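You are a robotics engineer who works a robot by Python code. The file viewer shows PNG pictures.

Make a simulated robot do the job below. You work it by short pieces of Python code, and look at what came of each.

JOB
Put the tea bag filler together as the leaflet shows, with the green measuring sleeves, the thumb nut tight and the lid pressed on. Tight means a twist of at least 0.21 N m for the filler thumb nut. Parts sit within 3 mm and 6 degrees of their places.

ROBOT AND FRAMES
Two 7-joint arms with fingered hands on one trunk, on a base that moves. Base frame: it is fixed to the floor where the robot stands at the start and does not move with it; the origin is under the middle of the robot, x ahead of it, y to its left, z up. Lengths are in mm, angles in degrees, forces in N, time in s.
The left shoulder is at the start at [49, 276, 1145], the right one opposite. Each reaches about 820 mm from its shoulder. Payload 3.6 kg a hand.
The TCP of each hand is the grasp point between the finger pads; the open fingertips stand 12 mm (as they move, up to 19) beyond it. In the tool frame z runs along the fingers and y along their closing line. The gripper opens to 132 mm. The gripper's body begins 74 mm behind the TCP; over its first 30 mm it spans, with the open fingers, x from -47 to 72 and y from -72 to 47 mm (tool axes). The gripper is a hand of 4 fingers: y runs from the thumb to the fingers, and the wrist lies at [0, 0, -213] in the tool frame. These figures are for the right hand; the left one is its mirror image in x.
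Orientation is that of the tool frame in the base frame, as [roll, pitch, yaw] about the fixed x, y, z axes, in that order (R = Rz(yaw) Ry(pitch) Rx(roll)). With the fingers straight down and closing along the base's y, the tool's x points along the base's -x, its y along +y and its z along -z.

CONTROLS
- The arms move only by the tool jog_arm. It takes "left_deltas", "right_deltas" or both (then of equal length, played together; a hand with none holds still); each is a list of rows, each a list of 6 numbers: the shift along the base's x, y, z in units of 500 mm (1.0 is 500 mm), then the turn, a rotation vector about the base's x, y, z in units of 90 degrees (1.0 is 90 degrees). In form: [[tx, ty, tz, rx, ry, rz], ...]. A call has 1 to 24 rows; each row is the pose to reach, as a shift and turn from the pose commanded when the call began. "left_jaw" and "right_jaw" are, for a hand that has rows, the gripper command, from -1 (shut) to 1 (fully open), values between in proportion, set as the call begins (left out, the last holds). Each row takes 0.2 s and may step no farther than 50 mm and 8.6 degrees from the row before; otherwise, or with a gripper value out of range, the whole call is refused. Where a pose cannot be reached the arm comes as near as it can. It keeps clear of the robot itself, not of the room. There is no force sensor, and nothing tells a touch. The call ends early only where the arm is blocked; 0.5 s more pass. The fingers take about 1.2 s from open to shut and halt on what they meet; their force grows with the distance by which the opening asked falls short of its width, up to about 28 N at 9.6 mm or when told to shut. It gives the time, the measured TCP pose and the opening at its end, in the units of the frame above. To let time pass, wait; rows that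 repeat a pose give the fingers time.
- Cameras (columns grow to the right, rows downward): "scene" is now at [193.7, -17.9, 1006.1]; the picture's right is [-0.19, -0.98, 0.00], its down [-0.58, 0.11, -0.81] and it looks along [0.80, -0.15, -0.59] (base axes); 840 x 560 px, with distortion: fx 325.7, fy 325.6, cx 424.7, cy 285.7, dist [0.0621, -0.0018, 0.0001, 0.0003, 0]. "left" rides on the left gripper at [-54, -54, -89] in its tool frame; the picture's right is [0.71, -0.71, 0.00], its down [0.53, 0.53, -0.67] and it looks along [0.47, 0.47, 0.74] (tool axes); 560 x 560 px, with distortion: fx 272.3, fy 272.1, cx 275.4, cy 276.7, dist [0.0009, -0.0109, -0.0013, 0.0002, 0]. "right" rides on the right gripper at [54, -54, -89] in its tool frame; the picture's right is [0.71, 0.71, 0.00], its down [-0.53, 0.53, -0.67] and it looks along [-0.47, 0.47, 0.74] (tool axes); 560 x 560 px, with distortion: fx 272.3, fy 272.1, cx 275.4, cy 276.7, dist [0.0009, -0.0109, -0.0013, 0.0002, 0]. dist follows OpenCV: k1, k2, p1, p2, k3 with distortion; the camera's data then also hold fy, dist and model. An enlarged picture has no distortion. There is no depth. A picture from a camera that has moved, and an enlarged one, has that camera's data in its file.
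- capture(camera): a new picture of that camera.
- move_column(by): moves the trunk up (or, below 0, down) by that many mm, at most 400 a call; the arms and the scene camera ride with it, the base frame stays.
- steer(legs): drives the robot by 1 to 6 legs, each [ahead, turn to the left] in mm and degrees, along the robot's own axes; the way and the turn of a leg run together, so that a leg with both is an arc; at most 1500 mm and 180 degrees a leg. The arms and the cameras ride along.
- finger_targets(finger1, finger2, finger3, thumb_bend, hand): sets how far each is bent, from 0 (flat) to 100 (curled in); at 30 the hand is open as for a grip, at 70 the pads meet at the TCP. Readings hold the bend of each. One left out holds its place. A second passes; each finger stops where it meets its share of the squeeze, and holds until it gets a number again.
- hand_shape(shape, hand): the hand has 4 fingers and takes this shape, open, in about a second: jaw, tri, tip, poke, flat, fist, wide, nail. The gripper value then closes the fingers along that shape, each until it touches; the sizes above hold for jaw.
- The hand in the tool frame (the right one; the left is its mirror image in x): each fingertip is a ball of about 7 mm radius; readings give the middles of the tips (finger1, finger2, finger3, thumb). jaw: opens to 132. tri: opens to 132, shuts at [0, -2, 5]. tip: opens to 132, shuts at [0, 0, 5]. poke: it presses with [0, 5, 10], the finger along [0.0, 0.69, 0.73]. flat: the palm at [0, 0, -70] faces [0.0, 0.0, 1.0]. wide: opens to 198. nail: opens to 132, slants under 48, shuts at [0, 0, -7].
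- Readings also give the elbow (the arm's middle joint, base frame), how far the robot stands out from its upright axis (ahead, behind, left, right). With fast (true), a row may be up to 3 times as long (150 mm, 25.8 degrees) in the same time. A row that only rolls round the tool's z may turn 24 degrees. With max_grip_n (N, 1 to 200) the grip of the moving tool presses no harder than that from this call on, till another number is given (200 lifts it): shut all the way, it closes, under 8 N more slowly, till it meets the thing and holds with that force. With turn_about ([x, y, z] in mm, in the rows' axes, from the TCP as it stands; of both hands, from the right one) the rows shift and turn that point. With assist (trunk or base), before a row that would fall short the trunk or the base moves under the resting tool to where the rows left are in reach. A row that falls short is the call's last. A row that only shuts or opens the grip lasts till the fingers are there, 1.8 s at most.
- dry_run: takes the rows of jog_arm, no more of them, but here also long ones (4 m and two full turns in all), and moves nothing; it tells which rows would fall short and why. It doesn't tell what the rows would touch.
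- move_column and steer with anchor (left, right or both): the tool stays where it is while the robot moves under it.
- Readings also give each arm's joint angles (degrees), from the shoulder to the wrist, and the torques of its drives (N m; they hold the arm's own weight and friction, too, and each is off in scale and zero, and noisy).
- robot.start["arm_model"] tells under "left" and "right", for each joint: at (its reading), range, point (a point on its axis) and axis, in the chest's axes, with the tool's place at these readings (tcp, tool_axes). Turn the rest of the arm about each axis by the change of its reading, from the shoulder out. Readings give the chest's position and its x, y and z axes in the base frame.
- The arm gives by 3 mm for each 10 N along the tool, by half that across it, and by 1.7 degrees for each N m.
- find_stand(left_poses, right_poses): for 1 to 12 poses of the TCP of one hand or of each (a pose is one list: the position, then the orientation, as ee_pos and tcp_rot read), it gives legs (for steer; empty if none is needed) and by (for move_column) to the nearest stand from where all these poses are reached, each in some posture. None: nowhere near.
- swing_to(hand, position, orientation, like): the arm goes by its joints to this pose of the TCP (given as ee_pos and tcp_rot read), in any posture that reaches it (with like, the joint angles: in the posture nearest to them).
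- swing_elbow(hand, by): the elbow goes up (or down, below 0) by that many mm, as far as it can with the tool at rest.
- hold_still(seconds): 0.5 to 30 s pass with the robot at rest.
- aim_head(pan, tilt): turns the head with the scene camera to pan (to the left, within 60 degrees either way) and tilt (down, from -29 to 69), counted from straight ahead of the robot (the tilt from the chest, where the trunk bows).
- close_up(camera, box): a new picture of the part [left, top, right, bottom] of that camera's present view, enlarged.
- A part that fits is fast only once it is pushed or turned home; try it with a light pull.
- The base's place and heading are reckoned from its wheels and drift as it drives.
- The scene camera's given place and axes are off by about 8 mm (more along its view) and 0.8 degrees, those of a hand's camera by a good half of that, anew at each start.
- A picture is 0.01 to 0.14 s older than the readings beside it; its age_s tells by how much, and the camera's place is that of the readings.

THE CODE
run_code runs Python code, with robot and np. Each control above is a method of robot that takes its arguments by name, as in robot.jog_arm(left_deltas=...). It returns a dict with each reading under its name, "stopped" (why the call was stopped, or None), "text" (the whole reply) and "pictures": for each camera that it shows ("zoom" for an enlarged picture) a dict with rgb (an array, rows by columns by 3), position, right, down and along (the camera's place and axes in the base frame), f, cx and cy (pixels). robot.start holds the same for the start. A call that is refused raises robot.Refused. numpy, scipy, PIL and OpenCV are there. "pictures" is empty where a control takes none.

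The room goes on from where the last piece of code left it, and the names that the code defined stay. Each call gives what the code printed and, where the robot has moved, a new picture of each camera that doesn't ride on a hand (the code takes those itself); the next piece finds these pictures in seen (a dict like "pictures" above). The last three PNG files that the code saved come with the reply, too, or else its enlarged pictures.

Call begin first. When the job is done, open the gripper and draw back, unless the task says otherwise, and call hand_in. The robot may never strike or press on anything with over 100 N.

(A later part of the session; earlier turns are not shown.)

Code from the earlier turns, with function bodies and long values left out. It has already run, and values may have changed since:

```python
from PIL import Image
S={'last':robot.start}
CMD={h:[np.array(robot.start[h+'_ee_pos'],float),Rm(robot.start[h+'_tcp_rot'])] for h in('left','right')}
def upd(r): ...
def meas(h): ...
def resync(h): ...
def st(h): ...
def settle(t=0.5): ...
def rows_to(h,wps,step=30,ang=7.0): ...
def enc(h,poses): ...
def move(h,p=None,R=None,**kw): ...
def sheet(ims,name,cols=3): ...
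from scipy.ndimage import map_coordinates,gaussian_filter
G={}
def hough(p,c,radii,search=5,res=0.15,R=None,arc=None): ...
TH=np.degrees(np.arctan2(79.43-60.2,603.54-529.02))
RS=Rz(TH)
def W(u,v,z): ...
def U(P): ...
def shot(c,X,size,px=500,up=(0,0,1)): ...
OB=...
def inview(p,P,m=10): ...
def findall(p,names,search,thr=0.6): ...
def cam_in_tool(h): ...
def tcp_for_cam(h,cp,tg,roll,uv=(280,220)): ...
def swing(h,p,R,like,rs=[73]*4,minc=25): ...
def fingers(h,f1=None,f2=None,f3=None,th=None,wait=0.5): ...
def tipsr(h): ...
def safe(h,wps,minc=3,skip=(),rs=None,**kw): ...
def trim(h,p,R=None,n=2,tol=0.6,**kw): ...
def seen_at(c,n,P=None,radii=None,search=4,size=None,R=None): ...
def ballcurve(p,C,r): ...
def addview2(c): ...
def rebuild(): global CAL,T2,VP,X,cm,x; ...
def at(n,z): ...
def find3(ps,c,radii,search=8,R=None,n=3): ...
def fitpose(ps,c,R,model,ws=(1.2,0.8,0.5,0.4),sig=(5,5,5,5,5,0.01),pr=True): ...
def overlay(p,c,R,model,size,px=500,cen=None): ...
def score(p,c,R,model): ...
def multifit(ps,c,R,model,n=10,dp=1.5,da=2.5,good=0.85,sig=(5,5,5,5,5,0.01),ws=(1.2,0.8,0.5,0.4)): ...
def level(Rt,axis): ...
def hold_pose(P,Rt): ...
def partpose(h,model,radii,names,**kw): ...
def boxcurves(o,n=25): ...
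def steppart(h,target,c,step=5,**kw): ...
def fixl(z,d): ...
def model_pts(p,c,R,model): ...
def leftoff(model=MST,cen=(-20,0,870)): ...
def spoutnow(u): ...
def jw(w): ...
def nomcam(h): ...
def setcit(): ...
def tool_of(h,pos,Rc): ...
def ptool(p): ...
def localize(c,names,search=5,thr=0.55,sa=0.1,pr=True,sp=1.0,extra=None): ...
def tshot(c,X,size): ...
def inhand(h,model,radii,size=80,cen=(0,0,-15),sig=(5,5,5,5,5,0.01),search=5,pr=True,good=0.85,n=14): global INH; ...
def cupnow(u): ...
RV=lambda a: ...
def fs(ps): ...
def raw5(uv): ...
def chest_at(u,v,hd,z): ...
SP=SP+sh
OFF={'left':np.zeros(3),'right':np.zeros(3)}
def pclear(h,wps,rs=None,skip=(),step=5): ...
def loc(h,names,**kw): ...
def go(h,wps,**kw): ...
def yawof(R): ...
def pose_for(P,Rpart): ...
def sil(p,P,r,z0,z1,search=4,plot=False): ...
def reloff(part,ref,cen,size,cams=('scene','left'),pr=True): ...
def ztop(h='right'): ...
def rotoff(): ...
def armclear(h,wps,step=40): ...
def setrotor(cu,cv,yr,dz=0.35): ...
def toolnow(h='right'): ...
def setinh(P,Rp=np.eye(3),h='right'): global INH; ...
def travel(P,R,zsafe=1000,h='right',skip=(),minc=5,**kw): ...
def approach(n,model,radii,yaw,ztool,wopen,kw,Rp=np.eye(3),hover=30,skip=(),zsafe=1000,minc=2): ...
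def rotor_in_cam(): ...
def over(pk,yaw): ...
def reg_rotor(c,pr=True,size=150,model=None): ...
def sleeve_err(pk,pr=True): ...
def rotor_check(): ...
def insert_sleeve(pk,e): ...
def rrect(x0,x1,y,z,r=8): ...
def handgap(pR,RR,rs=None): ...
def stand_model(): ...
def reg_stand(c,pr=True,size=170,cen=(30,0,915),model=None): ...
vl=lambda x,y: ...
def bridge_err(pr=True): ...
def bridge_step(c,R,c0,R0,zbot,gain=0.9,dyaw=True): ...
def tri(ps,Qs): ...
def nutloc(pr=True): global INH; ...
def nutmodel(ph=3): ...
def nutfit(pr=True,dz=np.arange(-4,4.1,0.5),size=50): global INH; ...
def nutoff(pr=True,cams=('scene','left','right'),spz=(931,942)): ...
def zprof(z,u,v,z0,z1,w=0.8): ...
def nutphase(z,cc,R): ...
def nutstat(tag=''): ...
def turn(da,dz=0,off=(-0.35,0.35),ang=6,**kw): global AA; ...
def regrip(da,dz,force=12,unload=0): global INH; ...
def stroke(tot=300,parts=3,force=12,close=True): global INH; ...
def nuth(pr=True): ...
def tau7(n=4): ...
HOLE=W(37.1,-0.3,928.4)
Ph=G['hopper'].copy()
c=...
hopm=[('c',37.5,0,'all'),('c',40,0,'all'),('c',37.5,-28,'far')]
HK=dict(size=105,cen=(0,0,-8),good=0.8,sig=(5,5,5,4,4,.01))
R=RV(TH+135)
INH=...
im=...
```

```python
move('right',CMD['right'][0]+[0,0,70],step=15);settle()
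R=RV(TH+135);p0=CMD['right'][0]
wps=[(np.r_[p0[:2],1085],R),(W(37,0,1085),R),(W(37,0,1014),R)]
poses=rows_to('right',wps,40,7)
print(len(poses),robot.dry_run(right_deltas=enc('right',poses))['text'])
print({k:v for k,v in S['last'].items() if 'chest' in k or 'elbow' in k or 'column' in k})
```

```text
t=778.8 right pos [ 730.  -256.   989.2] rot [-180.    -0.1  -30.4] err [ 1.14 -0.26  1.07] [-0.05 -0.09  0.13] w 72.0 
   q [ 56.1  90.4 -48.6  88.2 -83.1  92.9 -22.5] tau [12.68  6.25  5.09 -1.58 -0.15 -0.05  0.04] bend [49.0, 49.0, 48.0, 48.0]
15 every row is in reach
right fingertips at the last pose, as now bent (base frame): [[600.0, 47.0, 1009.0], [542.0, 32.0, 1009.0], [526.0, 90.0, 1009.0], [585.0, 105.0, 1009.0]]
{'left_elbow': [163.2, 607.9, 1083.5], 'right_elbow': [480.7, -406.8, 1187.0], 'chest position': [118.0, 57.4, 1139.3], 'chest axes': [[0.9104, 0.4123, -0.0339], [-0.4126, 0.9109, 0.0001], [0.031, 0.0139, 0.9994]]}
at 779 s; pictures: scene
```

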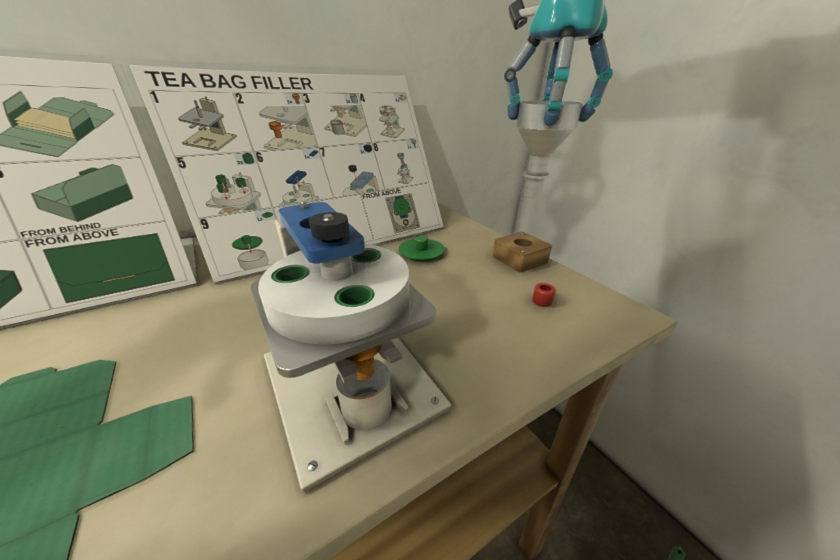

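```python
r=upd(robot.move_column(by=70));print(r['text'][:200]);resync('right');resync('left');st('right');st('left')
pL,RL=tcp_for_cam('left',W(37,320,950),W(30,0,945),200)
safe('left',[(pL,RL)],minc=20)
R=RV(TH+135);p0=CMD['right'][0]
print(handgap(W(37,0,1014),R))
safe('right',[(np.r_[p0[:2],1085],R),(W(37,0,1085),R)],minc=10,step=22);settle()
im=inhand('right',hopm,[37.5,40],**HK)
sheet([shot(c,W(30,0,950),110,520) for c in('scene','left','right')],'a.png',3)
```

```text
t: 780.7
left_ee_pos: [475.1, 278.7, 1032.7]
left_tcp_rot: [146.5, -54.4, -28.9]
left_width: 131.8
left_shape: jaw
left_bend: [30.0, 30.0, 30.0, 30.0]
left_fingertips: [[-73.0, 0.4, 5.2], [-0.3, 73.0,
t=780.7 right pos [ 728.6 -255.6 1058. ] rot [179.9   0.  -30.4] err [0. 0. 0.] [0. 0. 0.] w 72.0 
   q [ 52.   87.8 -42.3  87.  -85.7  96.3 -22.3] tau [13.85  7.08  5.33 -1.02 -0.06  0.02  0.04] bend [49.0, 49.0, 48.0, 48.0]
t=780.7 left pos [ 475.1  278.7 1032.7] rot [146.5 -54.4 -28.9] err [0. 0. 0.] [0. 0. 0.] w 131.8 
   q [ 60.2  56.  -62.3 108.1 -58.9  39.8  59.7] tau [13.36  6.35  5.91  2.24  0.42 -0.26  0.01] bend [30.0, 30.0, 30.0, 30.0]
clear [(134.2, 'table', 'f1'), (141.0, 'rotor', 'f2'), (151.0, 'deck', 'f2'), (155.6, 'bridge', 'f2')]
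t=781.8 left pos [505.  260.  963.2] rot [145.3 -54.4 -26.4] err [-0.1  -0.43 -0.24] [-0.36  0.26  0.15] w 131.8 
   q [ 56.5  46.3 -65.9  98.1 -62.1  36.4  54.5] tau [14.37  5.69  5.38  2.51  0.23 -0.31  0.05] bend [30.0, 30.0, 30.0, 30.0]
118.1
clear [(126.4, 'spindle', 'f3'), (127.2, 'nutm', 'f3'), (137.3, 'pin', 'th'), (143.9, 'bridge', 'f3')]
t=786.1 right pos [ 561.8   69.  1088.7] rot [179.9  -0.1 -30.4] err [-1.85  0.93  4.8 ] [-0.14 -0.04  0.13] w 72.0 
   q [ 83.1  53.  -59.7 109.1 -82.3 100.   39. ] tau [17.67  3.53  5.16 -0.9  -0.13 -0.14  0.01] bend [49.0, 49.0, 48.0, 48.0]
t: 786.1
left_ee_pos: [503.9, 259.9, 961.8]
left_tcp_rot: [145.3, -54.4, -26.3]
left_width: 131.8
left_shape: jaw
left_bend: [30.0, 30.0, 30.0, 30.0]
left_fingertips: [[-73.0, 0.4, 5.2], [-0.3, 73.0, 4.7], [73.5, -0.2, 5.2], [-0.3, -73.2, 5.1]]
left_joint angles: [56.7, 46.5, -66.1, 98.2, -62.0, 36.2, 54.5]
left_joint torques: [13.22, 4.89, 5.62, 2.39, 0.37, -0.27, -0.13]
left_elbow: [182.4, 578.4
Traceback (most recent call last):
  File "code150", line 6, in <module>
    safe('right',[(np.r_[p0[:2],1085],R),(W(37,0,1085),R)],minc=10,step=22);settle()
    ~~~~^^^^^^^^^^^^^^^^^^^^^^^^^^^^^^^^^^^^^^^^^^^^^^^^^^^^^^^^^^^^^^^^^^^
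  File "code33", line 17, in safe
    return path(h,wps,**kw)
  File "code12", line 29, in path
    raise Bad('move fell short')
Bad: move fell short
at 786 s; pictures: scene
```

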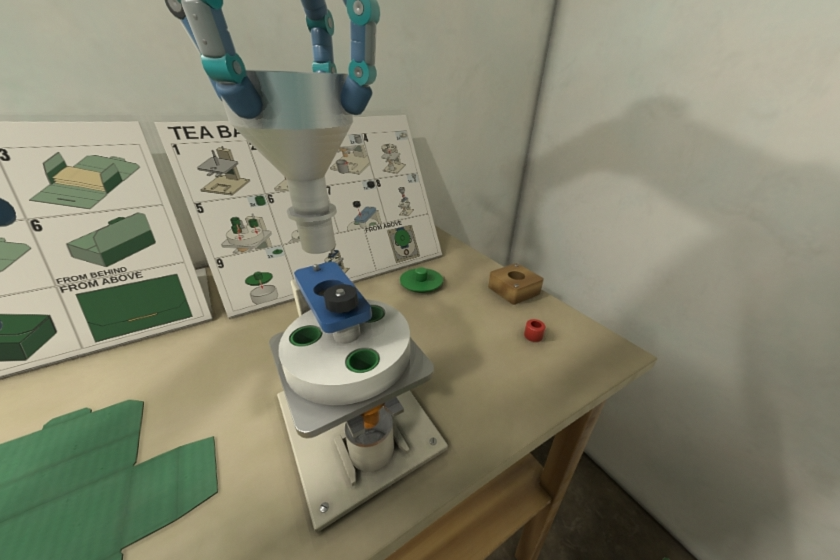

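```python
settle(1.0);st('right')
im=inhand('right',hopm,[37.5,40],**HK)
move('right',CMD['right'][0]+[0,0,-25],step=10,tol=(7,2.5));settle(1.0);st('right')
im=inhand('right',hopm,[37.5,40],**HK)
sheet([shot(c,W(30,0,945),100,520) for c in('scene','left','right')],'a.png',3)
```

```text
t=787.1 right pos [ 563.2   69.2 1087. ] rot [179.9  -0.1 -30.4] err [-0.45  1.13  3.1 ] [-0.14 -0.04  0.13] w 72.0 
   q [ 83.   53.1 -59.6 109.2 -82.3 100.   38.9] tau [18.3   3.03  4.82 -1.5  -0.13 -0.05  0.03] bend [49.0, 49.0, 48.0, 48.0]
  U [  36.02    2.13 1097.4 ] tilt(u,v) [-0.11  0.07] in hand [-0.54 -0.74 -9.2 ] moved [-0.15 -0.14  0.15] turned 0.25 score 0.89
t=788.2 right pos [ 563.7   67.8 1060.8] rot [179.9  -0.1 -30.4] err [ 0.05 -0.27  1.9 ] [-0.14 -0.04  0.13] w 72.0 
   q [ 80.4  52.9 -61.1 110.2 -85.1  97.8  38.8] tau [18.65  3.6   5.11 -0.97 -0.11 -0.1   0.02] bend [49.0, 49.0, 48.0, 48.0]
t=789.2 right pos [ 563.9   67.8 1061.2] rot [179.9  -0.1 -30.4] err [ 0.25 -0.27  2.3 ] [-0.14 -0.04  0.13] w 72.0 
   q [ 80.4  52.9 -61.  110.2 -85.1  97.8  38.8] tau [18.46  3.17  5.03 -1.04 -0.16 -0.06  0.04] bend [49.0, 49.0, 48.0, 48.0]
  U [  37.36   -0.24 1072.23] tilt(u,v) [-0.16  0.17] in hand [-0.54 -0.74 -9.2 ] moved [-0. -0.  0.] turned 0.01 score 0.89
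at 789 s; pictures: scene, a.png
```

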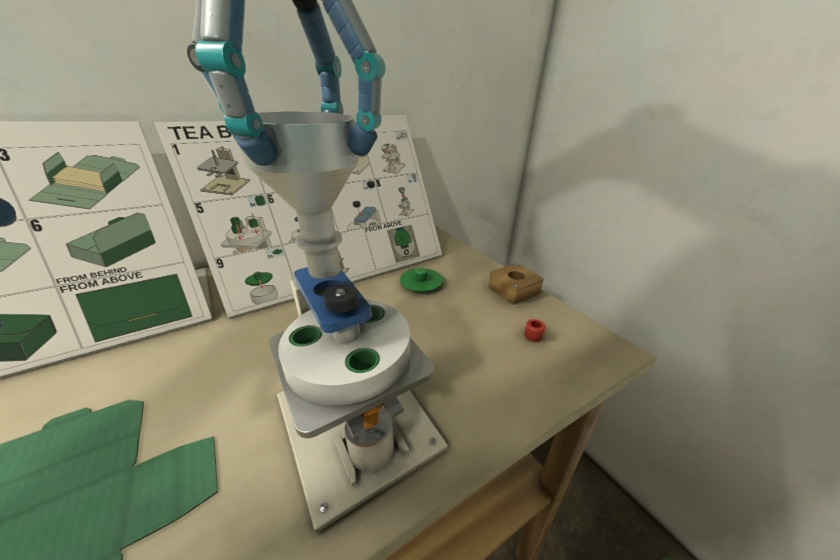

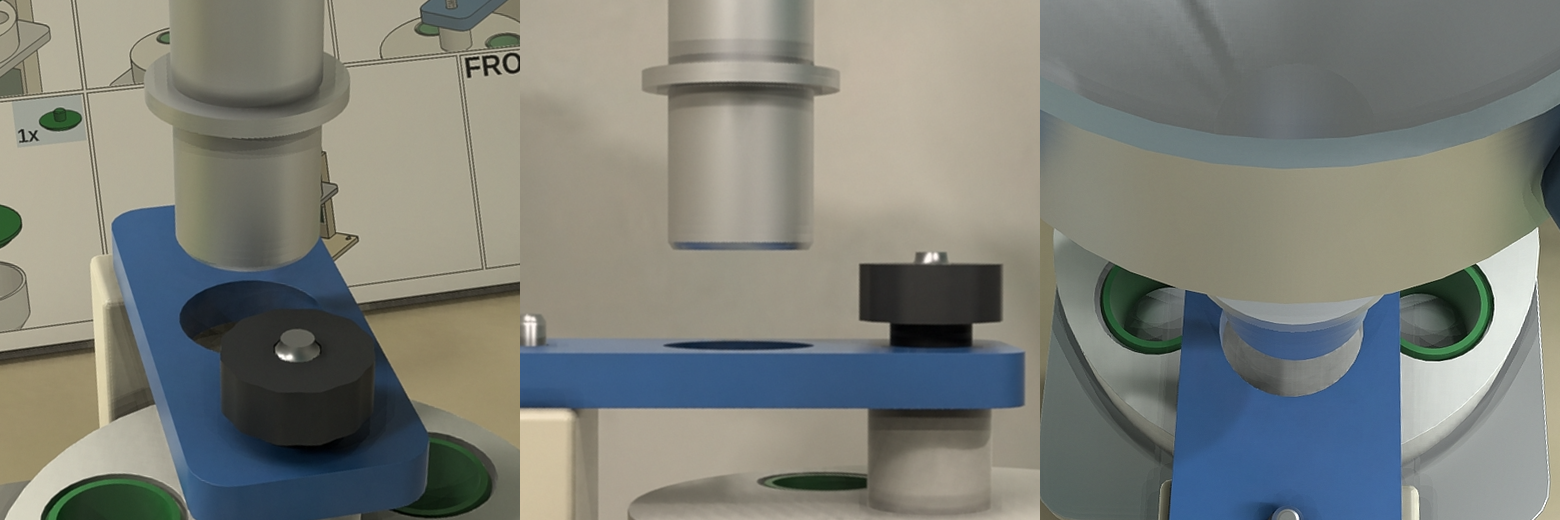

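```python
def hopoff(pr=True,gap=None):
    tp,Rt=toolnow();c=tp+Rt@INH[0];Rp=Rt@INH[1];zb=U(c)[2]-125.5;ims=[];A=[];b=[]
    # left: spigot against nut, hub and pin
    q=shot('left',W(38,0,940),100,520);z=q['src'];ims.append(q)
    o1,s1,rt,d1=sil(z,HOLE,14,max(zb+4,932),max(zb+16,940)if zb+16<zb+28 else zb+26)
    on,sn,_,dn=sil(z,W(0,0,0),8,930,932.5);op,sp,_,dp=sil(z,W(77,0,0),3,930,932.5);ref=on+(op-on)*37/77
    A.append(rt[:2]);b.append(o1-ref)
    zs,I=zprof(z,37,0,929.5,960,3);L=I.mean(1)
    if pr: print(f'   left: spigot {o1:.2f} ({s1:.2f},{d1}) boss {on:.2f} ({sn:.2f}) pin {op:.2f} ({sp:.2f})')
    q=shot('scene',W(30,0,940),80,520);z=q['src'];ims.append(q)
    o1,s1,rt,d1=sil(z,HOLE,14,max(zb+8,942),max(zb+24,948))
    Qs,ss=hough(z,W(0,0,946.2),[3.0],4);v=Qs-z['position'];a=W(0,0,0)-z['position'];a[2]=0;d=np.linalg.norm(a);a/=d;r0=np.array([a[1],-a[0],0]);os_=(v@r0)*d/(v@a)
    A.append(rt[:2]);b.append(o1-os_)
    if pr: print(f'   scene: spigot {o1:.2f} ({s1:.2f},{d1}) spindle {os_:.2f} ({ss:.2f})')
    q=shot('right',W(48,0,932),70,520);z=q['src'];ims.append(q)
    a=z['position']-HOLE;a0=np.arctan2(a[1],a[0]);arc=lambda th:(np.cos(th-a0)>0.25)*1.0
    Qh,sh=hough(z,HOLE,[14.55],3,arc=arc);Qb,sb=hough(z,np.r_[HOLE[:2],zb+SP[2]+0.7],[13.6],3,arc=arc)
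    if pr: print('   right: hole',U(Qh),round(sh,2),'spigot',U(Qb),round(sb,2))
    e=np.r_[np.linalg.lstsq(np.array(A),np.array(b),rcond=None)[0],0]
    if pr: print('   offset (u,v)',(RS.T@e)[:2],'bottom est',round(zb,1),'tilt',np.degrees((RS.T@Rp[:,2])[:2]))
    return e,ims
e,ims=hopoff()
move('right',CMD['right'][0]+[0,0,-13],step=7,show=False);settle(1.0)
e,ims=hopoff();sheet(ims,'a.png',3)
```

```text
left: spigot -0.42 (0.64,0) boss -0.88 (1.00) pin -0.84 (0.94)
   scene: spigot -1.02 (0.90,0) spindle -0.16 (0.84)
   right: hole [ 37.81  -1.57 928.4 ] 0.98 spigot [ 37.54  -0.63 947.43] 0.85
   offset (u,v) [-0.44  0.98] bottom est 946.7 tilt [-0.16  0.17]
   left: spigot -0.50 (0.76,0) boss -0.88 (1.00) pin -0.84 (0.91)
   scene: spigot -1.26 (0.97,0) spindle -0.16 (0.84)
   right: hole [ 37.63  -0.33 928.4 ] 0.96 spigot [ 39.91  -0.4  932.22] 0.92
   offset (u,v) [-0.36  1.21] bottom est 931.5 tilt [-0.09  0.04]
at 791 s; pictures: scene, a.png
```

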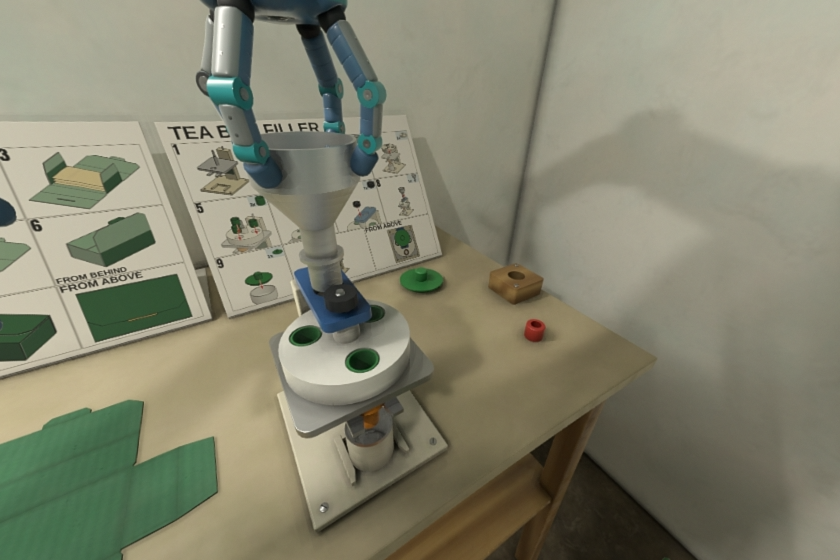

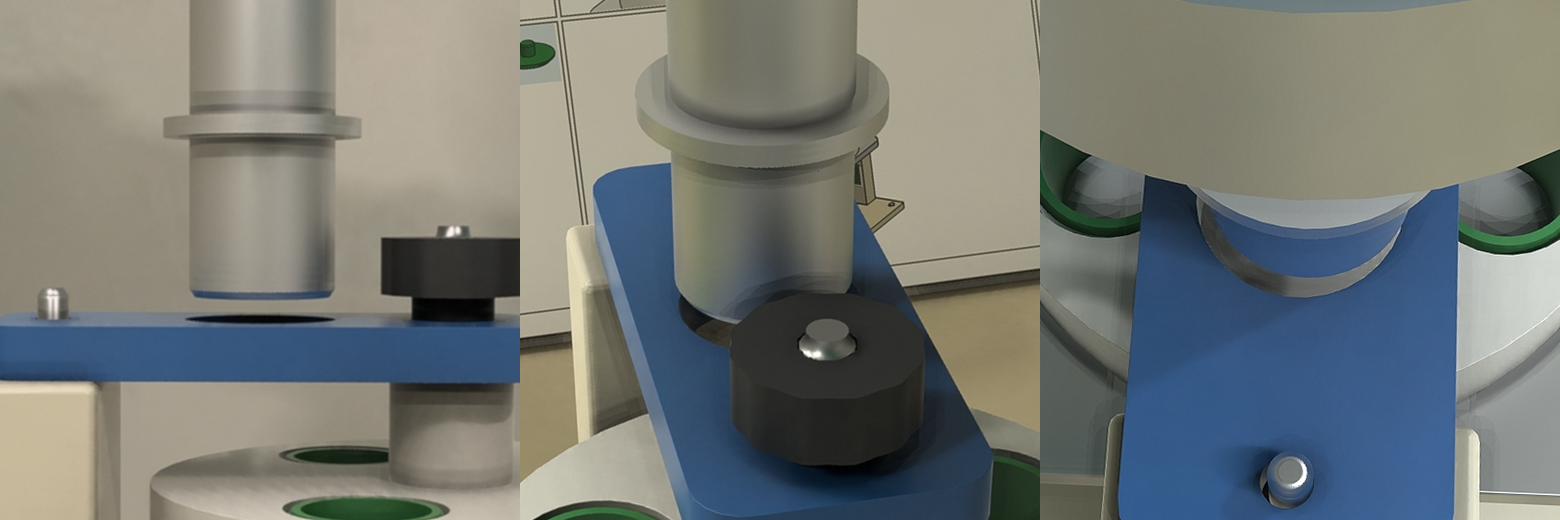

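```python
for i in range(4):
    ee=e-RS@np.array([0,0.15,0])
    if np.linalg.norm(ee)<0.4: break
    move('right',CMD['right'][0]-0.65*ee,show=False);settle(0.7)
    e,ims=hopoff()
sheet(ims,'a.png',3);st('right')
```

```text
left: spigot -0.28 (0.73,0) boss -0.88 (1.00) pin -0.84 (0.91)
   scene: spigot -1.10 (0.93,0) spindle -0.17 (0.83)
   right: hole [ 37.92   0.07 928.4 ] 0.96 spigot [ 40.33   0.02 932.65] 0.92
   offset (u,v) [-0.58  1.09] bottom est 931.9 tilt [-0.15  0.14]
   left: spigot -0.92 (0.71,0) boss -0.88 (1.00) pin -0.84 (0.92)
   scene: spigot -0.56 (0.94,0) spindle -0.17 (0.84)
   right: hole [ 37.44  -0.33 928.4 ] 0.97 spigot [ 39.92  -0.36 932.72] 0.93
   offset (u,v) [0.06 0.39] bottom est 932.0 tilt [-0.17  0.06]
t=793.9 right pos [ 565.5   67.3 1046.7] rot [179.9  -0.1 -30.4] err [0.94 0.34 0.8 ] [-0.14 -0.04  0.13] w 72.0 
   q [ 79.   52.7 -61.9 110.6 -86.8  96.6  38.7] tau [18.56  3.05  4.97 -0.72 -0.13 -0.07  0.06] bend [49.0, 49.0, 48.0, 48.0]
at 794 s; pictures: scene, a.png
```

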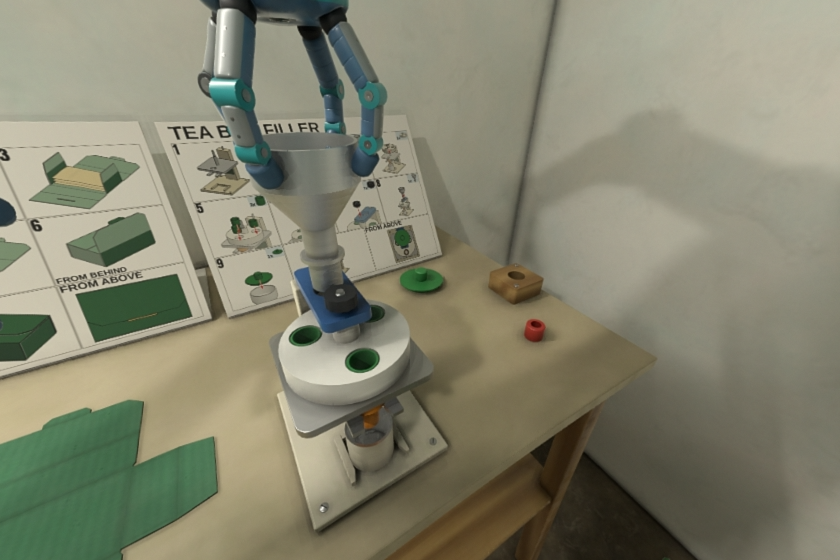

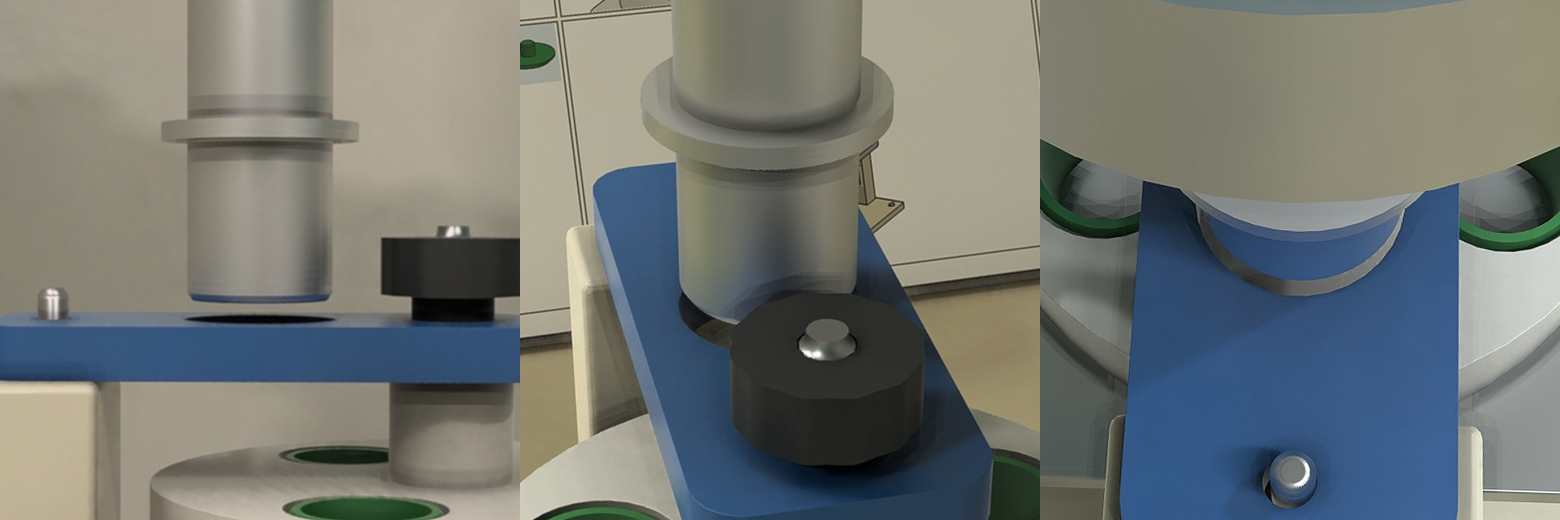

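```python
def flangeh(guess):
    q=shot('left',W(38,0,940),100,520);z=q['src']
    zs,I=zprof(z,60,20,923,931);g=np.gradient(gaussian_filter(I[:,0],4));zbr=zs[g.argmax()]
    zs,I=zprof(z,53.8,5,zbr+guess-3,zbr+guess+8,0.7);g=np.linalg.norm(np.gradient(gaussian_filter(I,(4,0)),axis=0),axis=1)
    k=100;sc=np.sqrt(g[:-k]*np.maximum.reduce([g[k-j:len(g)-j] for j in range(0,25,3)]));return zs[sc.argmax()]-zbr,q
fg,q=flangeh(34);print(fg)
for dz in(3,3,3,5,6,6,4):
    move('right',CMD['right'][0]+[0,0,-dz],step=3,show=False);settle()
    I0=INH[0].copy();im=inhand('right',hopm,[37.5,40],**HK);f2,q=flangeh(fg-dz);print('    flange',round(f2,2),'step',round(fg-f2,2),'tau',S['last']['right_joint torques'],'err',meas('right')[0]-CMD['right'][0])
    bad=np.linalg.norm(INH[0]-I0)>1.0 or fg-f2<dz-1.8;fg=f2
    if bad: print('stop');break
sheet([q,shot('scene',W(30,0,935),80,520)],'a.png',2)
```

```text
33.99999999999727
  U [  38.13   -1.01 1055.21] tilt(u,v) [-0.11  0.12] in hand [-0.55 -0.73 -9.21] moved [-0.    0.01 -0.01] turned 0.01 score 0.88
    flange 31.16 step 2.84 tau [18.55, 2.88, 5.12, -0.81, -0.11, -0.05, 0.02] err [ 0.94 -0.36  0.7 ]
  U [  37.1    -1.02 1050.86] tilt(u,v) [-0.12 -0.05] in hand [-0.55 -0.73 -9.21] moved [ 0.   -0.   -0.01] turned 0.05 score 0.85
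    flange 27.44 step 3.72 tau [18.65, 3.09, 4.83, -0.87, -0.12, -0.05, 0.06] err [ 0.64 -0.56  0.7 ]
  U [  37.47   -0.24 1047.79] tilt(u,v) [-0.09  0.1 ] in hand [-0.55 -0.73 -9.2 ] moved [-0.   -0.    0.01] turned 0.04 score 0.87
    flange 24.76 step 2.68 tau [18.37, 3.3, 5.07, -0.89, -0.17, -0.1, 0.01] err [0.94 0.24 0.4 ]
  U [  37.71   -0.78 1043.22] tilt(u,v) [ 0.1  -0.03] in hand [-0.53 -0.74 -9.21] moved [ 0.01 -0.01 -0.01] turned 0.19 score 0.87
    flange 20.36 step 4.4 tau [18.31, 3.48, 5.06, -0.82, -0.26, -0.05, 0.05] err [ 0.64 -0.56  0.9 ]
  U [  36.7     0.32 1037.77] tilt(u,v) [-0.17  0.12] in hand [-0.55 -0.73 -9.2 ] moved [-0.01  0.01  0.01] turned 0.18 score 0.9
    flange 14.44 step 5.92 tau [18.94, 2.97, 5.26, -0.61, -0.14, -0.05, 0.06] err [-1.56 -1.46  1.7 ]
  U [  36.19   -1.43 1031.96] tilt(u,v) [-0.13  0.1 ] in hand [-0.55 -0.73 -9.2 ] moved [-0.  0. -0.] turned 0.02 score 0.87
    flange 8.96 step 5.48 tau [18.42, 3.22, 5.03, -0.57, -0.13, -0.03, 0.05] err [-0.56 -1.26  1.7 ]
  U [  38.      0.03 1025.68] tilt(u,v) [0.11 0.37] in hand [-0.57 -0.75 -9.19] moved [-0.02 -0.03  0.02] turned 0.21 score 0.88
    flange 4.12 step 4.84 tau [18.9, 2.95, 5.29, -0.6, -0.2, -0.14, 0.04] err [-0.16  1.64  0.6 ]
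at 802 s; pictures: scene, a.png
```

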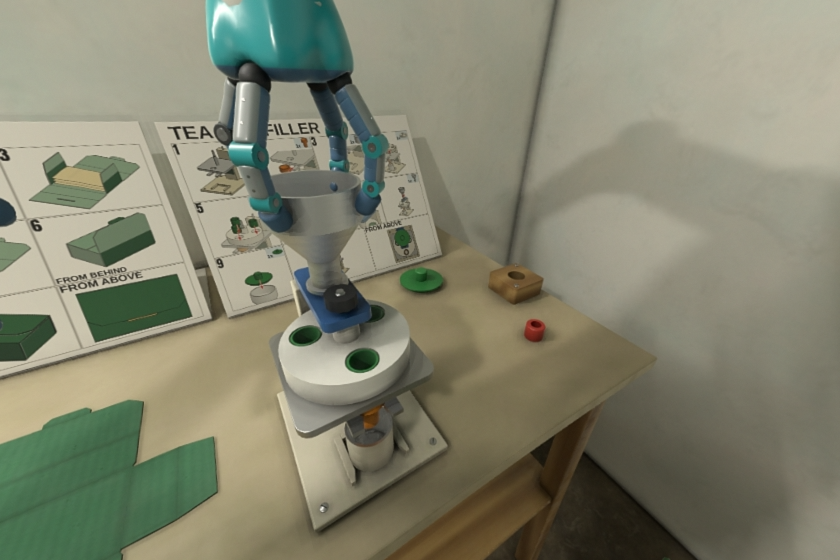

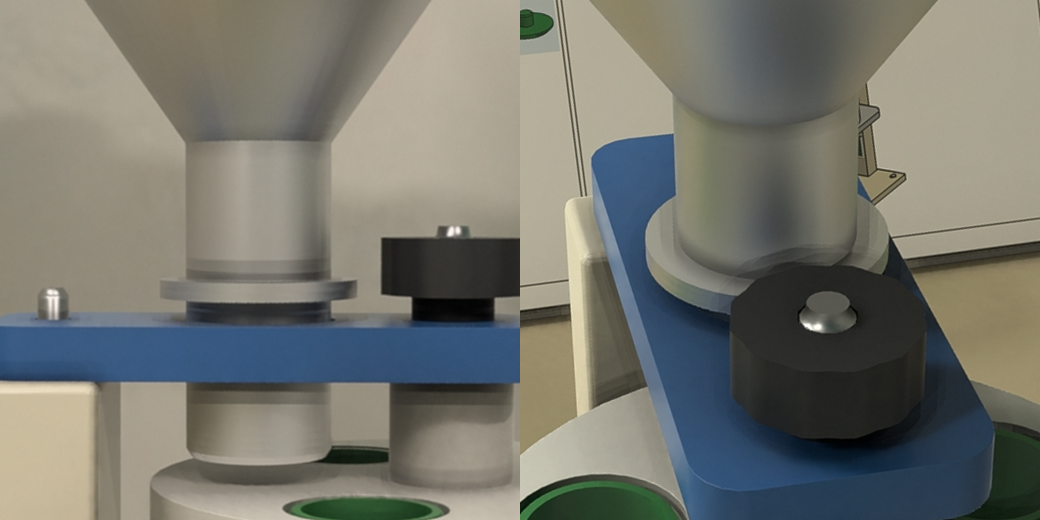

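```python
for dz in(2.5,2.0,1.0):
    move('right',CMD['right'][0]+[0,0,-dz],step=2,show=False);settle()
    I0=INH[0].copy();im=inhand('right',hopm,[37.5,40],**HK);f2,q=flangeh(max(fg-dz,1));print('    flange',round(f2,2),'tau',S['last']['right_joint torques'],'err',meas('right')[0]-CMD['right'][0]);fg=f2
sheet([q,shot('scene',W(30,0,935),80,520)],'a.png',2)
```

```text
U [  37.49   -0.85 1024.6 ] tilt(u,v) [0.19 0.04] in hand [-0.56 -0.74 -9.2 ] moved [ 0.01  0.02 -0.02] turned 0.21 score 0.87
    flange 2.3 tau [18.28, 3.39, 5.0, -0.66, -0.22, -0.02, 0.06] err [-0.66 -0.36  2.  ]
  U [  37.03   -1.7  1022.86] tilt(u,v) [-0.09  0.05] in hand [-0.56 -0.73 -9.2 ] moved [-0.01  0.    0.  ] turned 0.1 score 0.88
    flange -0.28 tau [18.43, 2.84, 5.08, -0.67, -0.17, -0.02, 0.02] err [ 0.54 -0.16  1.7 ]
  U [  36.87   -1.31 1022.41] tilt(u,v) [-0.22 -0.01] in hand [-0.57 -0.72 -9.31] moved [-0.01  0.01 -0.11] turned 0.09 score 0.89
    flange -0.2 tau [17.41, 3.39, 4.45, -0.63, -0.1, -0.03, 0.04] err [-0.66 -0.26  3.1 ]
at 806 s; pictures: scene, a.png
```

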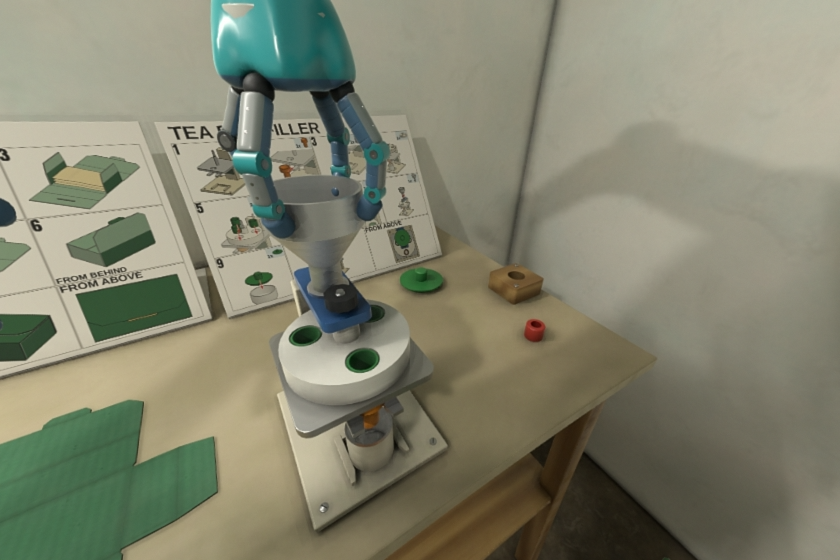

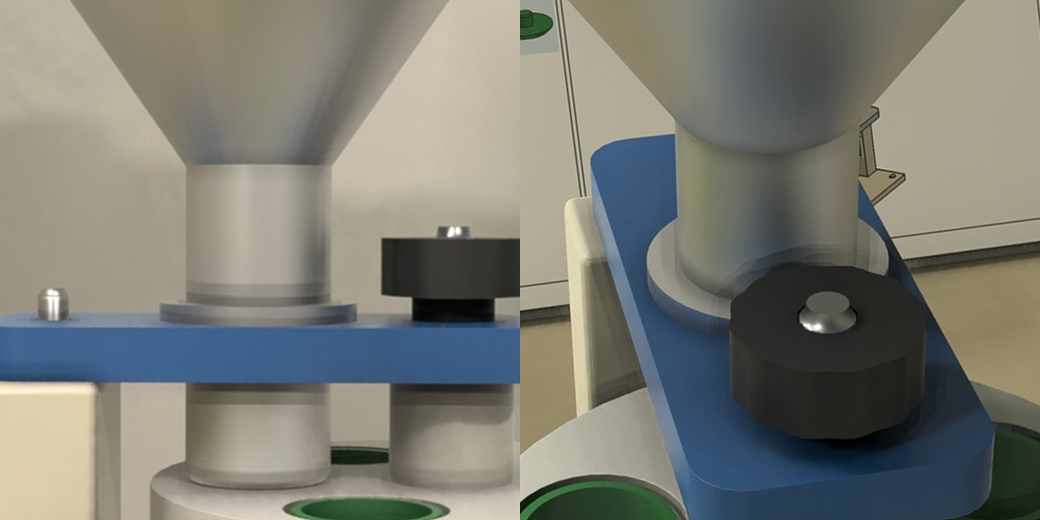

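```python
move('right',CMD['right'][0]+[0,0,0.8],show=False)
move('right',jaw=jw(112),hold=5,show=False,max_grip_n=28);settle()
im=inhand('right',hopm,[37.5,40],**HK);tp,Rt=toolnow();G['hoprim']=tp+Rt@INH[0]
OB['hopper']=('c',37,-0.5,40,994,1023);OB['hopper2']=('c',37,-0.5,30,975,994);OB['hopper3']=('c',37,-0.5,19,928,975)
safe('right',[(CMD['right'][0]+[0,0,50],CMD['right'][1])],minc=5,step=12);settle(1.0)
setinh(G['hoprim']);im=inhand('right',hopm,[37.5,40],**HK)
sheet([im,shot('left',W(37,0,965),170,560),shot('scene',W(37,0,965),170,560)],'a.png',3)
```

```text
U [  38.37    0.2  1022.84] tilt(u,v) [-0.16  0.01] in hand [-0.63 -0.83 -9.43] moved [-0.05 -0.11 -0.11] turned 0.03 score 0.93
clear [(13.2, 'hopper', 'f3'), (28.8, 'hopper2', 'th'), (48.9, 'hopper3', 'th'), (65.7, 'nutm', 'f3')]
t=810.4 right pos [ 563.5   66.5 1062.6] rot [179.9  -0.1 -30.4] err [-1.06 -0.46  1.4 ] [-0.14 -0.04  0.13] w 111.0 
   q [ 80.4  52.9 -60.8 110.  -85.1  98.1  38.6] tau [18.22  2.88  5.02 -0.87 -0.04 -0.06  0.03] bend [36.0, 36.0, 36.0, 37.0]
  U [  37.13   -1.03 1023.62] tilt(u,v) [-0.32  0.15] in hand [-0.3  -0.55 40.82] moved [-0.01  1.75 -0.79] turned 0.35 score 0.9
at 811 s; pictures: scene, a.png
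```

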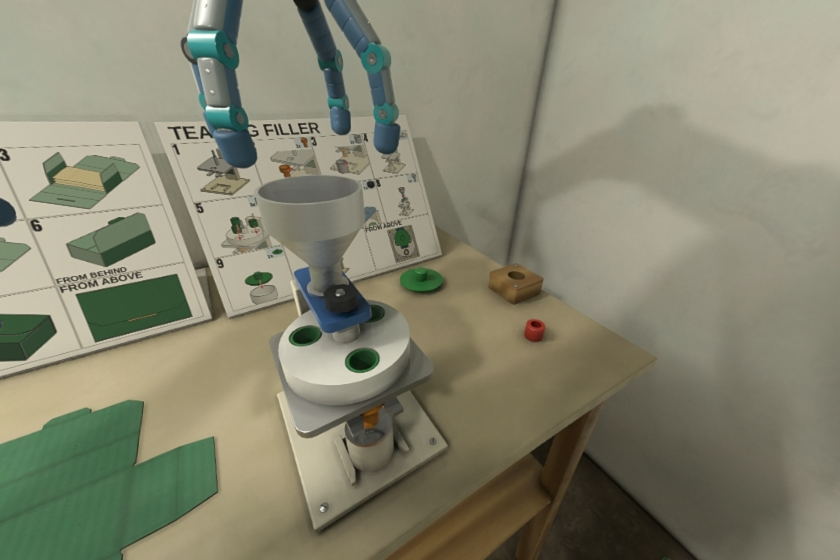

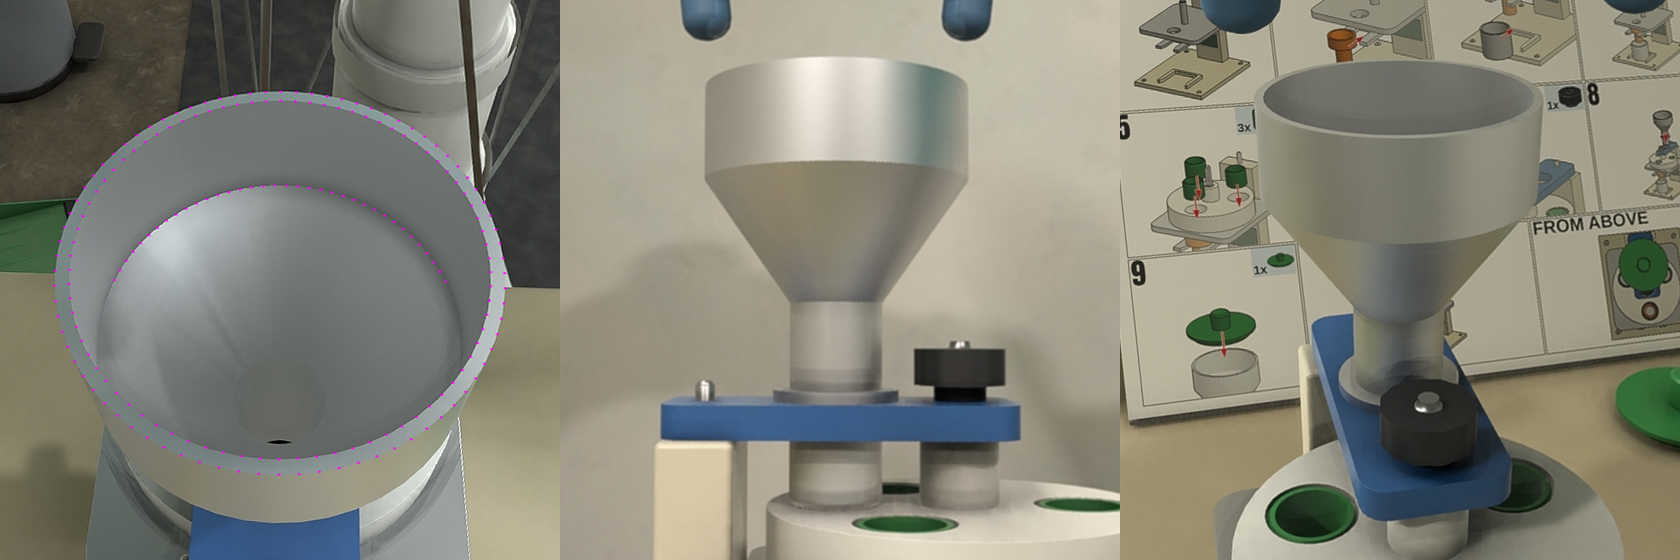

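```python
G['hoprim']=W(37.2,-0.6,1022.8)
move('right',CMD['right'][0]+[0,0,10],jaw=jw(60),hold=3,show=False)
OFF['right']=np.zeros(3);Pk=G['knob'].copy()
travel(Pk+[0,0,45],RV(TH+45),zsafe=1070,step=30,tol=(7,2.5));settle(1.0)
a=shot('right',Pk+[0,0,-15],120,600);zA=a['src'];b=shot('scene',Pk+[0,0,-15],120,600)
sheet([a,b],'a.png',2)
```

```text
clear [(36.3, 'hopper', 'f3'), (37.8, 'knob', 'f1'), (50.3, 'lid', 'th'), (56.3, 'leaflet', 'th')]
t=817.8 right pos [802.9 -94.6 835.8] rot [ 180.    -0.3 -120.4] err [-0.78  2.1   3.86] [-0.26  0.15  0.13] w 60.7 
   q [ 61.4  47.7 -67.4  48.  -95.9  74.6  65.9] tau [19.35  5.49  2.87 -0.23 -0.21 -0.1   0.03] bend [52.0, 52.0, 52.0, 51.0]
at 819 s; pictures: scene, a.png
```

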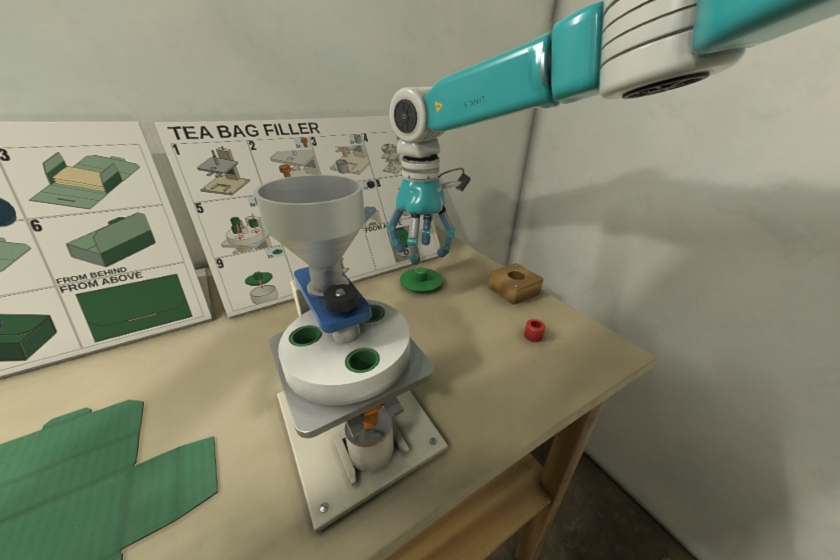

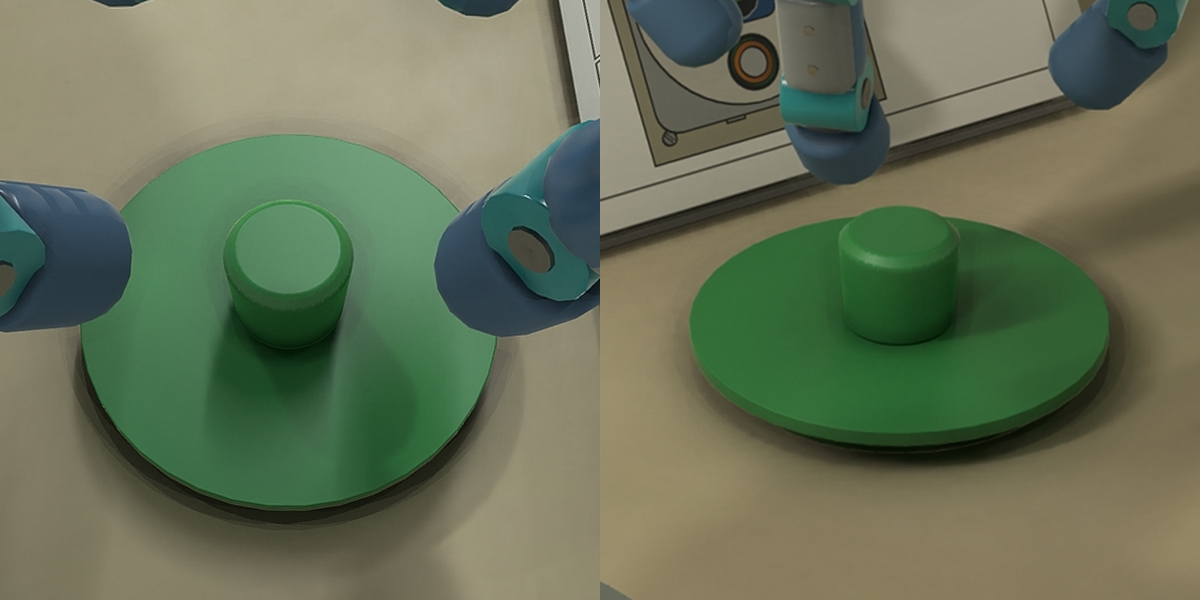

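```python
zS=b['src'];P0=G['lid'].copy()
for z in(zA,zS):
    Q,s=hough(z,P0,[42],6);sc,c,R=multifit([z],Q,np.eye(3),[('c',42,0,'all')],sig=(5,5,5 if z is zA else .05,.01,.01,.01),good=0.9,n=10);print(round(sc,2),U(c))
    best=max(((score(z,c,R,[('c',r,h,'all')]),r,h) for r in np.arange(9,10.6,0.25) for h in np.arange(16,23,0.25)));print('  knob top',best)
    print('  thick',[(float(h),round(score(z,c,R,[('c',42,-h,'near')]),2)) for h in np.arange(2,4.6,0.5)])
    print('  knob r',[(float(r),round(score(z,c,R,[('s',r,4,16)]),2)) for r in np.arange(11,13,0.25)])
    if z is zA: cL=c
```

```text
0.69 [ 226.03 -218.27  771.09]
  knob top (0.975, np.float64(9.5), np.float64(20.0))
  thick [(2.0, 0.25), (2.5, 0.22), (3.0, 0.31), (3.5, 0.28), (4.0, 0.72), (4.5, 0.75)]
  knob r [(11.0, 0.04), (11.25, 0.11), (11.5, 0.46), (11.75, 0.25), (12.0, 0.21), (12.25, 0.04), (12.5, 0.04), (12.75, 0.0)]
0.9 [ 228.32 -219.3   768.97]
  knob top (0.525, np.float64(10.25), np.float64(20.0))
  thick [(2.0, 0.06), (2.5, 0.17), (3.0, 0.61), (3.5, 0.19), (4.0, 0.31), (4.5, 0.14)]
  knob r [(11.0, 0.04), (11.25, 0.11), (11.5, 0.21), (11.75, 0.36), (12.0, 0.11), (12.25, 0.0), (12.5, 0.0), (12.75, 0.0)]
at 819 s; pictures: none, as the robot has not moved
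```

```python
res=[]
for rd in(41.5,42):
  for rk in(9.5,9.75,10):
    for hk in(19,19.5,20,20.5):
        M=[('c',rd,0,'all'),('c',rk,hk,'all')]
        sc,c,R=multifit([zA],cL+[0,0,-1],np.eye(3),M,sig=(5,5,5,.01,.01,.01),good=0.9,n=3);res.append((round(sc,3),rd,rk,hk,U(c).round(2).tolist()))
for r_ in sorted(res)[::-1][:6]: print(r_)
_,rd,rk,hk,_=sorted(res)[-1];lidm=[('c',rd,0,'all'),('c',rk,hk,'all')]
sc,c,R=multifit([zA],cL+[0,0,-1],np.eye(3),lidm,sig=(5,5,5,.01,.01,.01),good=0.9,n=5)
Image.fromarray(overlay(zA,c,R,lidm+[('s',12,2,17)],100,800)).save('a.png')
```

```text
(np.float64(0.812), 41.5, 9.5, 19, [226.08, -219.43, 773.58])
(np.float64(0.8), 42, 9.5, 19.5, [226.07, -218.43, 771.57])
(np.float64(0.794), 42, 9.5, 20, [226.07, -218.27, 771.07])
(np.float64(0.75), 42, 9.5, 20.5, [226.1, -218.09, 770.56])
(np.float64(0.744), 42, 9.5, 19, [226.04, -218.64, 772.16])
(np.float64(0.744), 41.5, 9.5, 19.5, [226.07, -219.27, 773.07])
at 819 s; pictures: a.png
```

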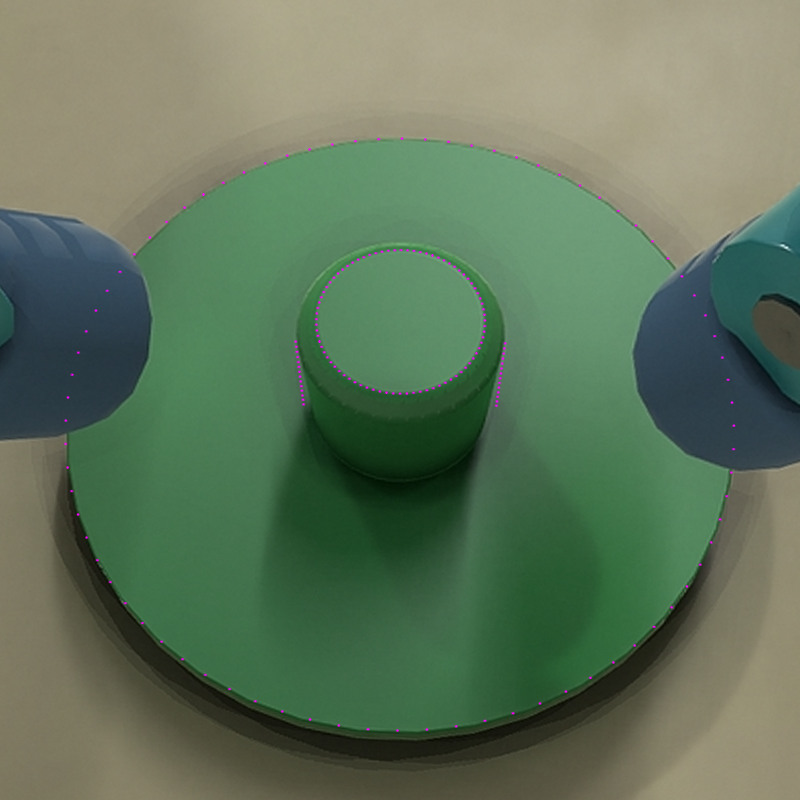

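```python
lidm=[('c',42,0,'all'),('c',9.5,19.7,'all')]
LK=dict(size=105,cen=(0,0,5),good=0.7,sig=(5,5,5,3,3,.01))
move('right',jaw=jw(46),hold=3,show=False)
setinh(W(226.07,-218.3,771.2));R=RV(TH+45)
for hv in(32,16.5,16.5,16.5):
    im=inhand('right',lidm,[42],**LK);tp,Rt=toolnow()
    d=Rt@(INH[0]-[0,0,hv])
    if np.linalg.norm(d)<0.7: break
    if hv==16.5 and np.linalg.norm(d)<3: d*=0.75
    safe('right',[(CMD['right'][0]+d,R)],minc=-1,step=9,show=False,tol=(7,2.5));settle(0.8);INH=(np.array([0,0,float(hv)]),INH[1])
im=inhand('right',lidm,[42],**LK);st('right');print(S['last']['right_fingertips'])
sheet([im,shot('scene',Pk+[0,0,-10],120,560)],'a.png',2)
```

```text
U [ 226.09 -218.3   771.31] tilt(u,v) [0.07 0.24] in hand [ 0.92  0.29 65.65] moved [-0.01 -0.01 -0.11] turned 0.25 score 0.78
clear [(10.1, 'knob', 'th'), (16.8, 'lid', 'f3'), (25.8, 'table', 'f3'), (45.8, 'leaflet', 'f3')]
  U [ 227.92 -218.11  771.57] tilt(u,v) [-0.07  0.27] in hand [-1.16  0.3  30.04] moved [-1.16  0.3  -1.96] turned 0.06 score 0.79
clear [(3.3, 'lid', 'f3'), (8.6, 'knob', 'th'), (12.3, 'table', 'f3'), (38.5, 'leaflet', 'f3')]
  U [ 227.04 -218.31  772.81] tilt(u,v) [-0.12  0.44] in hand [ 0.11  0.06 16.14] moved [ 0.11  0.06 -0.36] turned 0.2 score 0.72
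  U [ 227.03 -218.35  772.83] tilt(u,v) [-0.12  0.46] in hand [ 0.15  0.03 16.12] moved [ 0.04 -0.03 -0.02] turned 0.02 score 0.72
t=823.9 right pos [802.8 -97.  786.9] rot [-180.    -0.3 -120.6] err [-0.3  -0.59  2.15] [-0.26  0.15 -0.07] w 45.4 
   q [ 59.1  41.4 -67.9  37.3 -96.1  69.8  60.6] tau [20.55  5.07  2.42 -0.59 -0.12 -0.01  0.04] bend [56.0, 56.0, 56.0, 56.0]
[[29.3, 0.2, 5.1], [0.3, 28.9, 4.7], [-29.4, -0.1, 4.3], [0.9, -28.5, 4.1]]
at 824 s; pictures: scene, a.png
```

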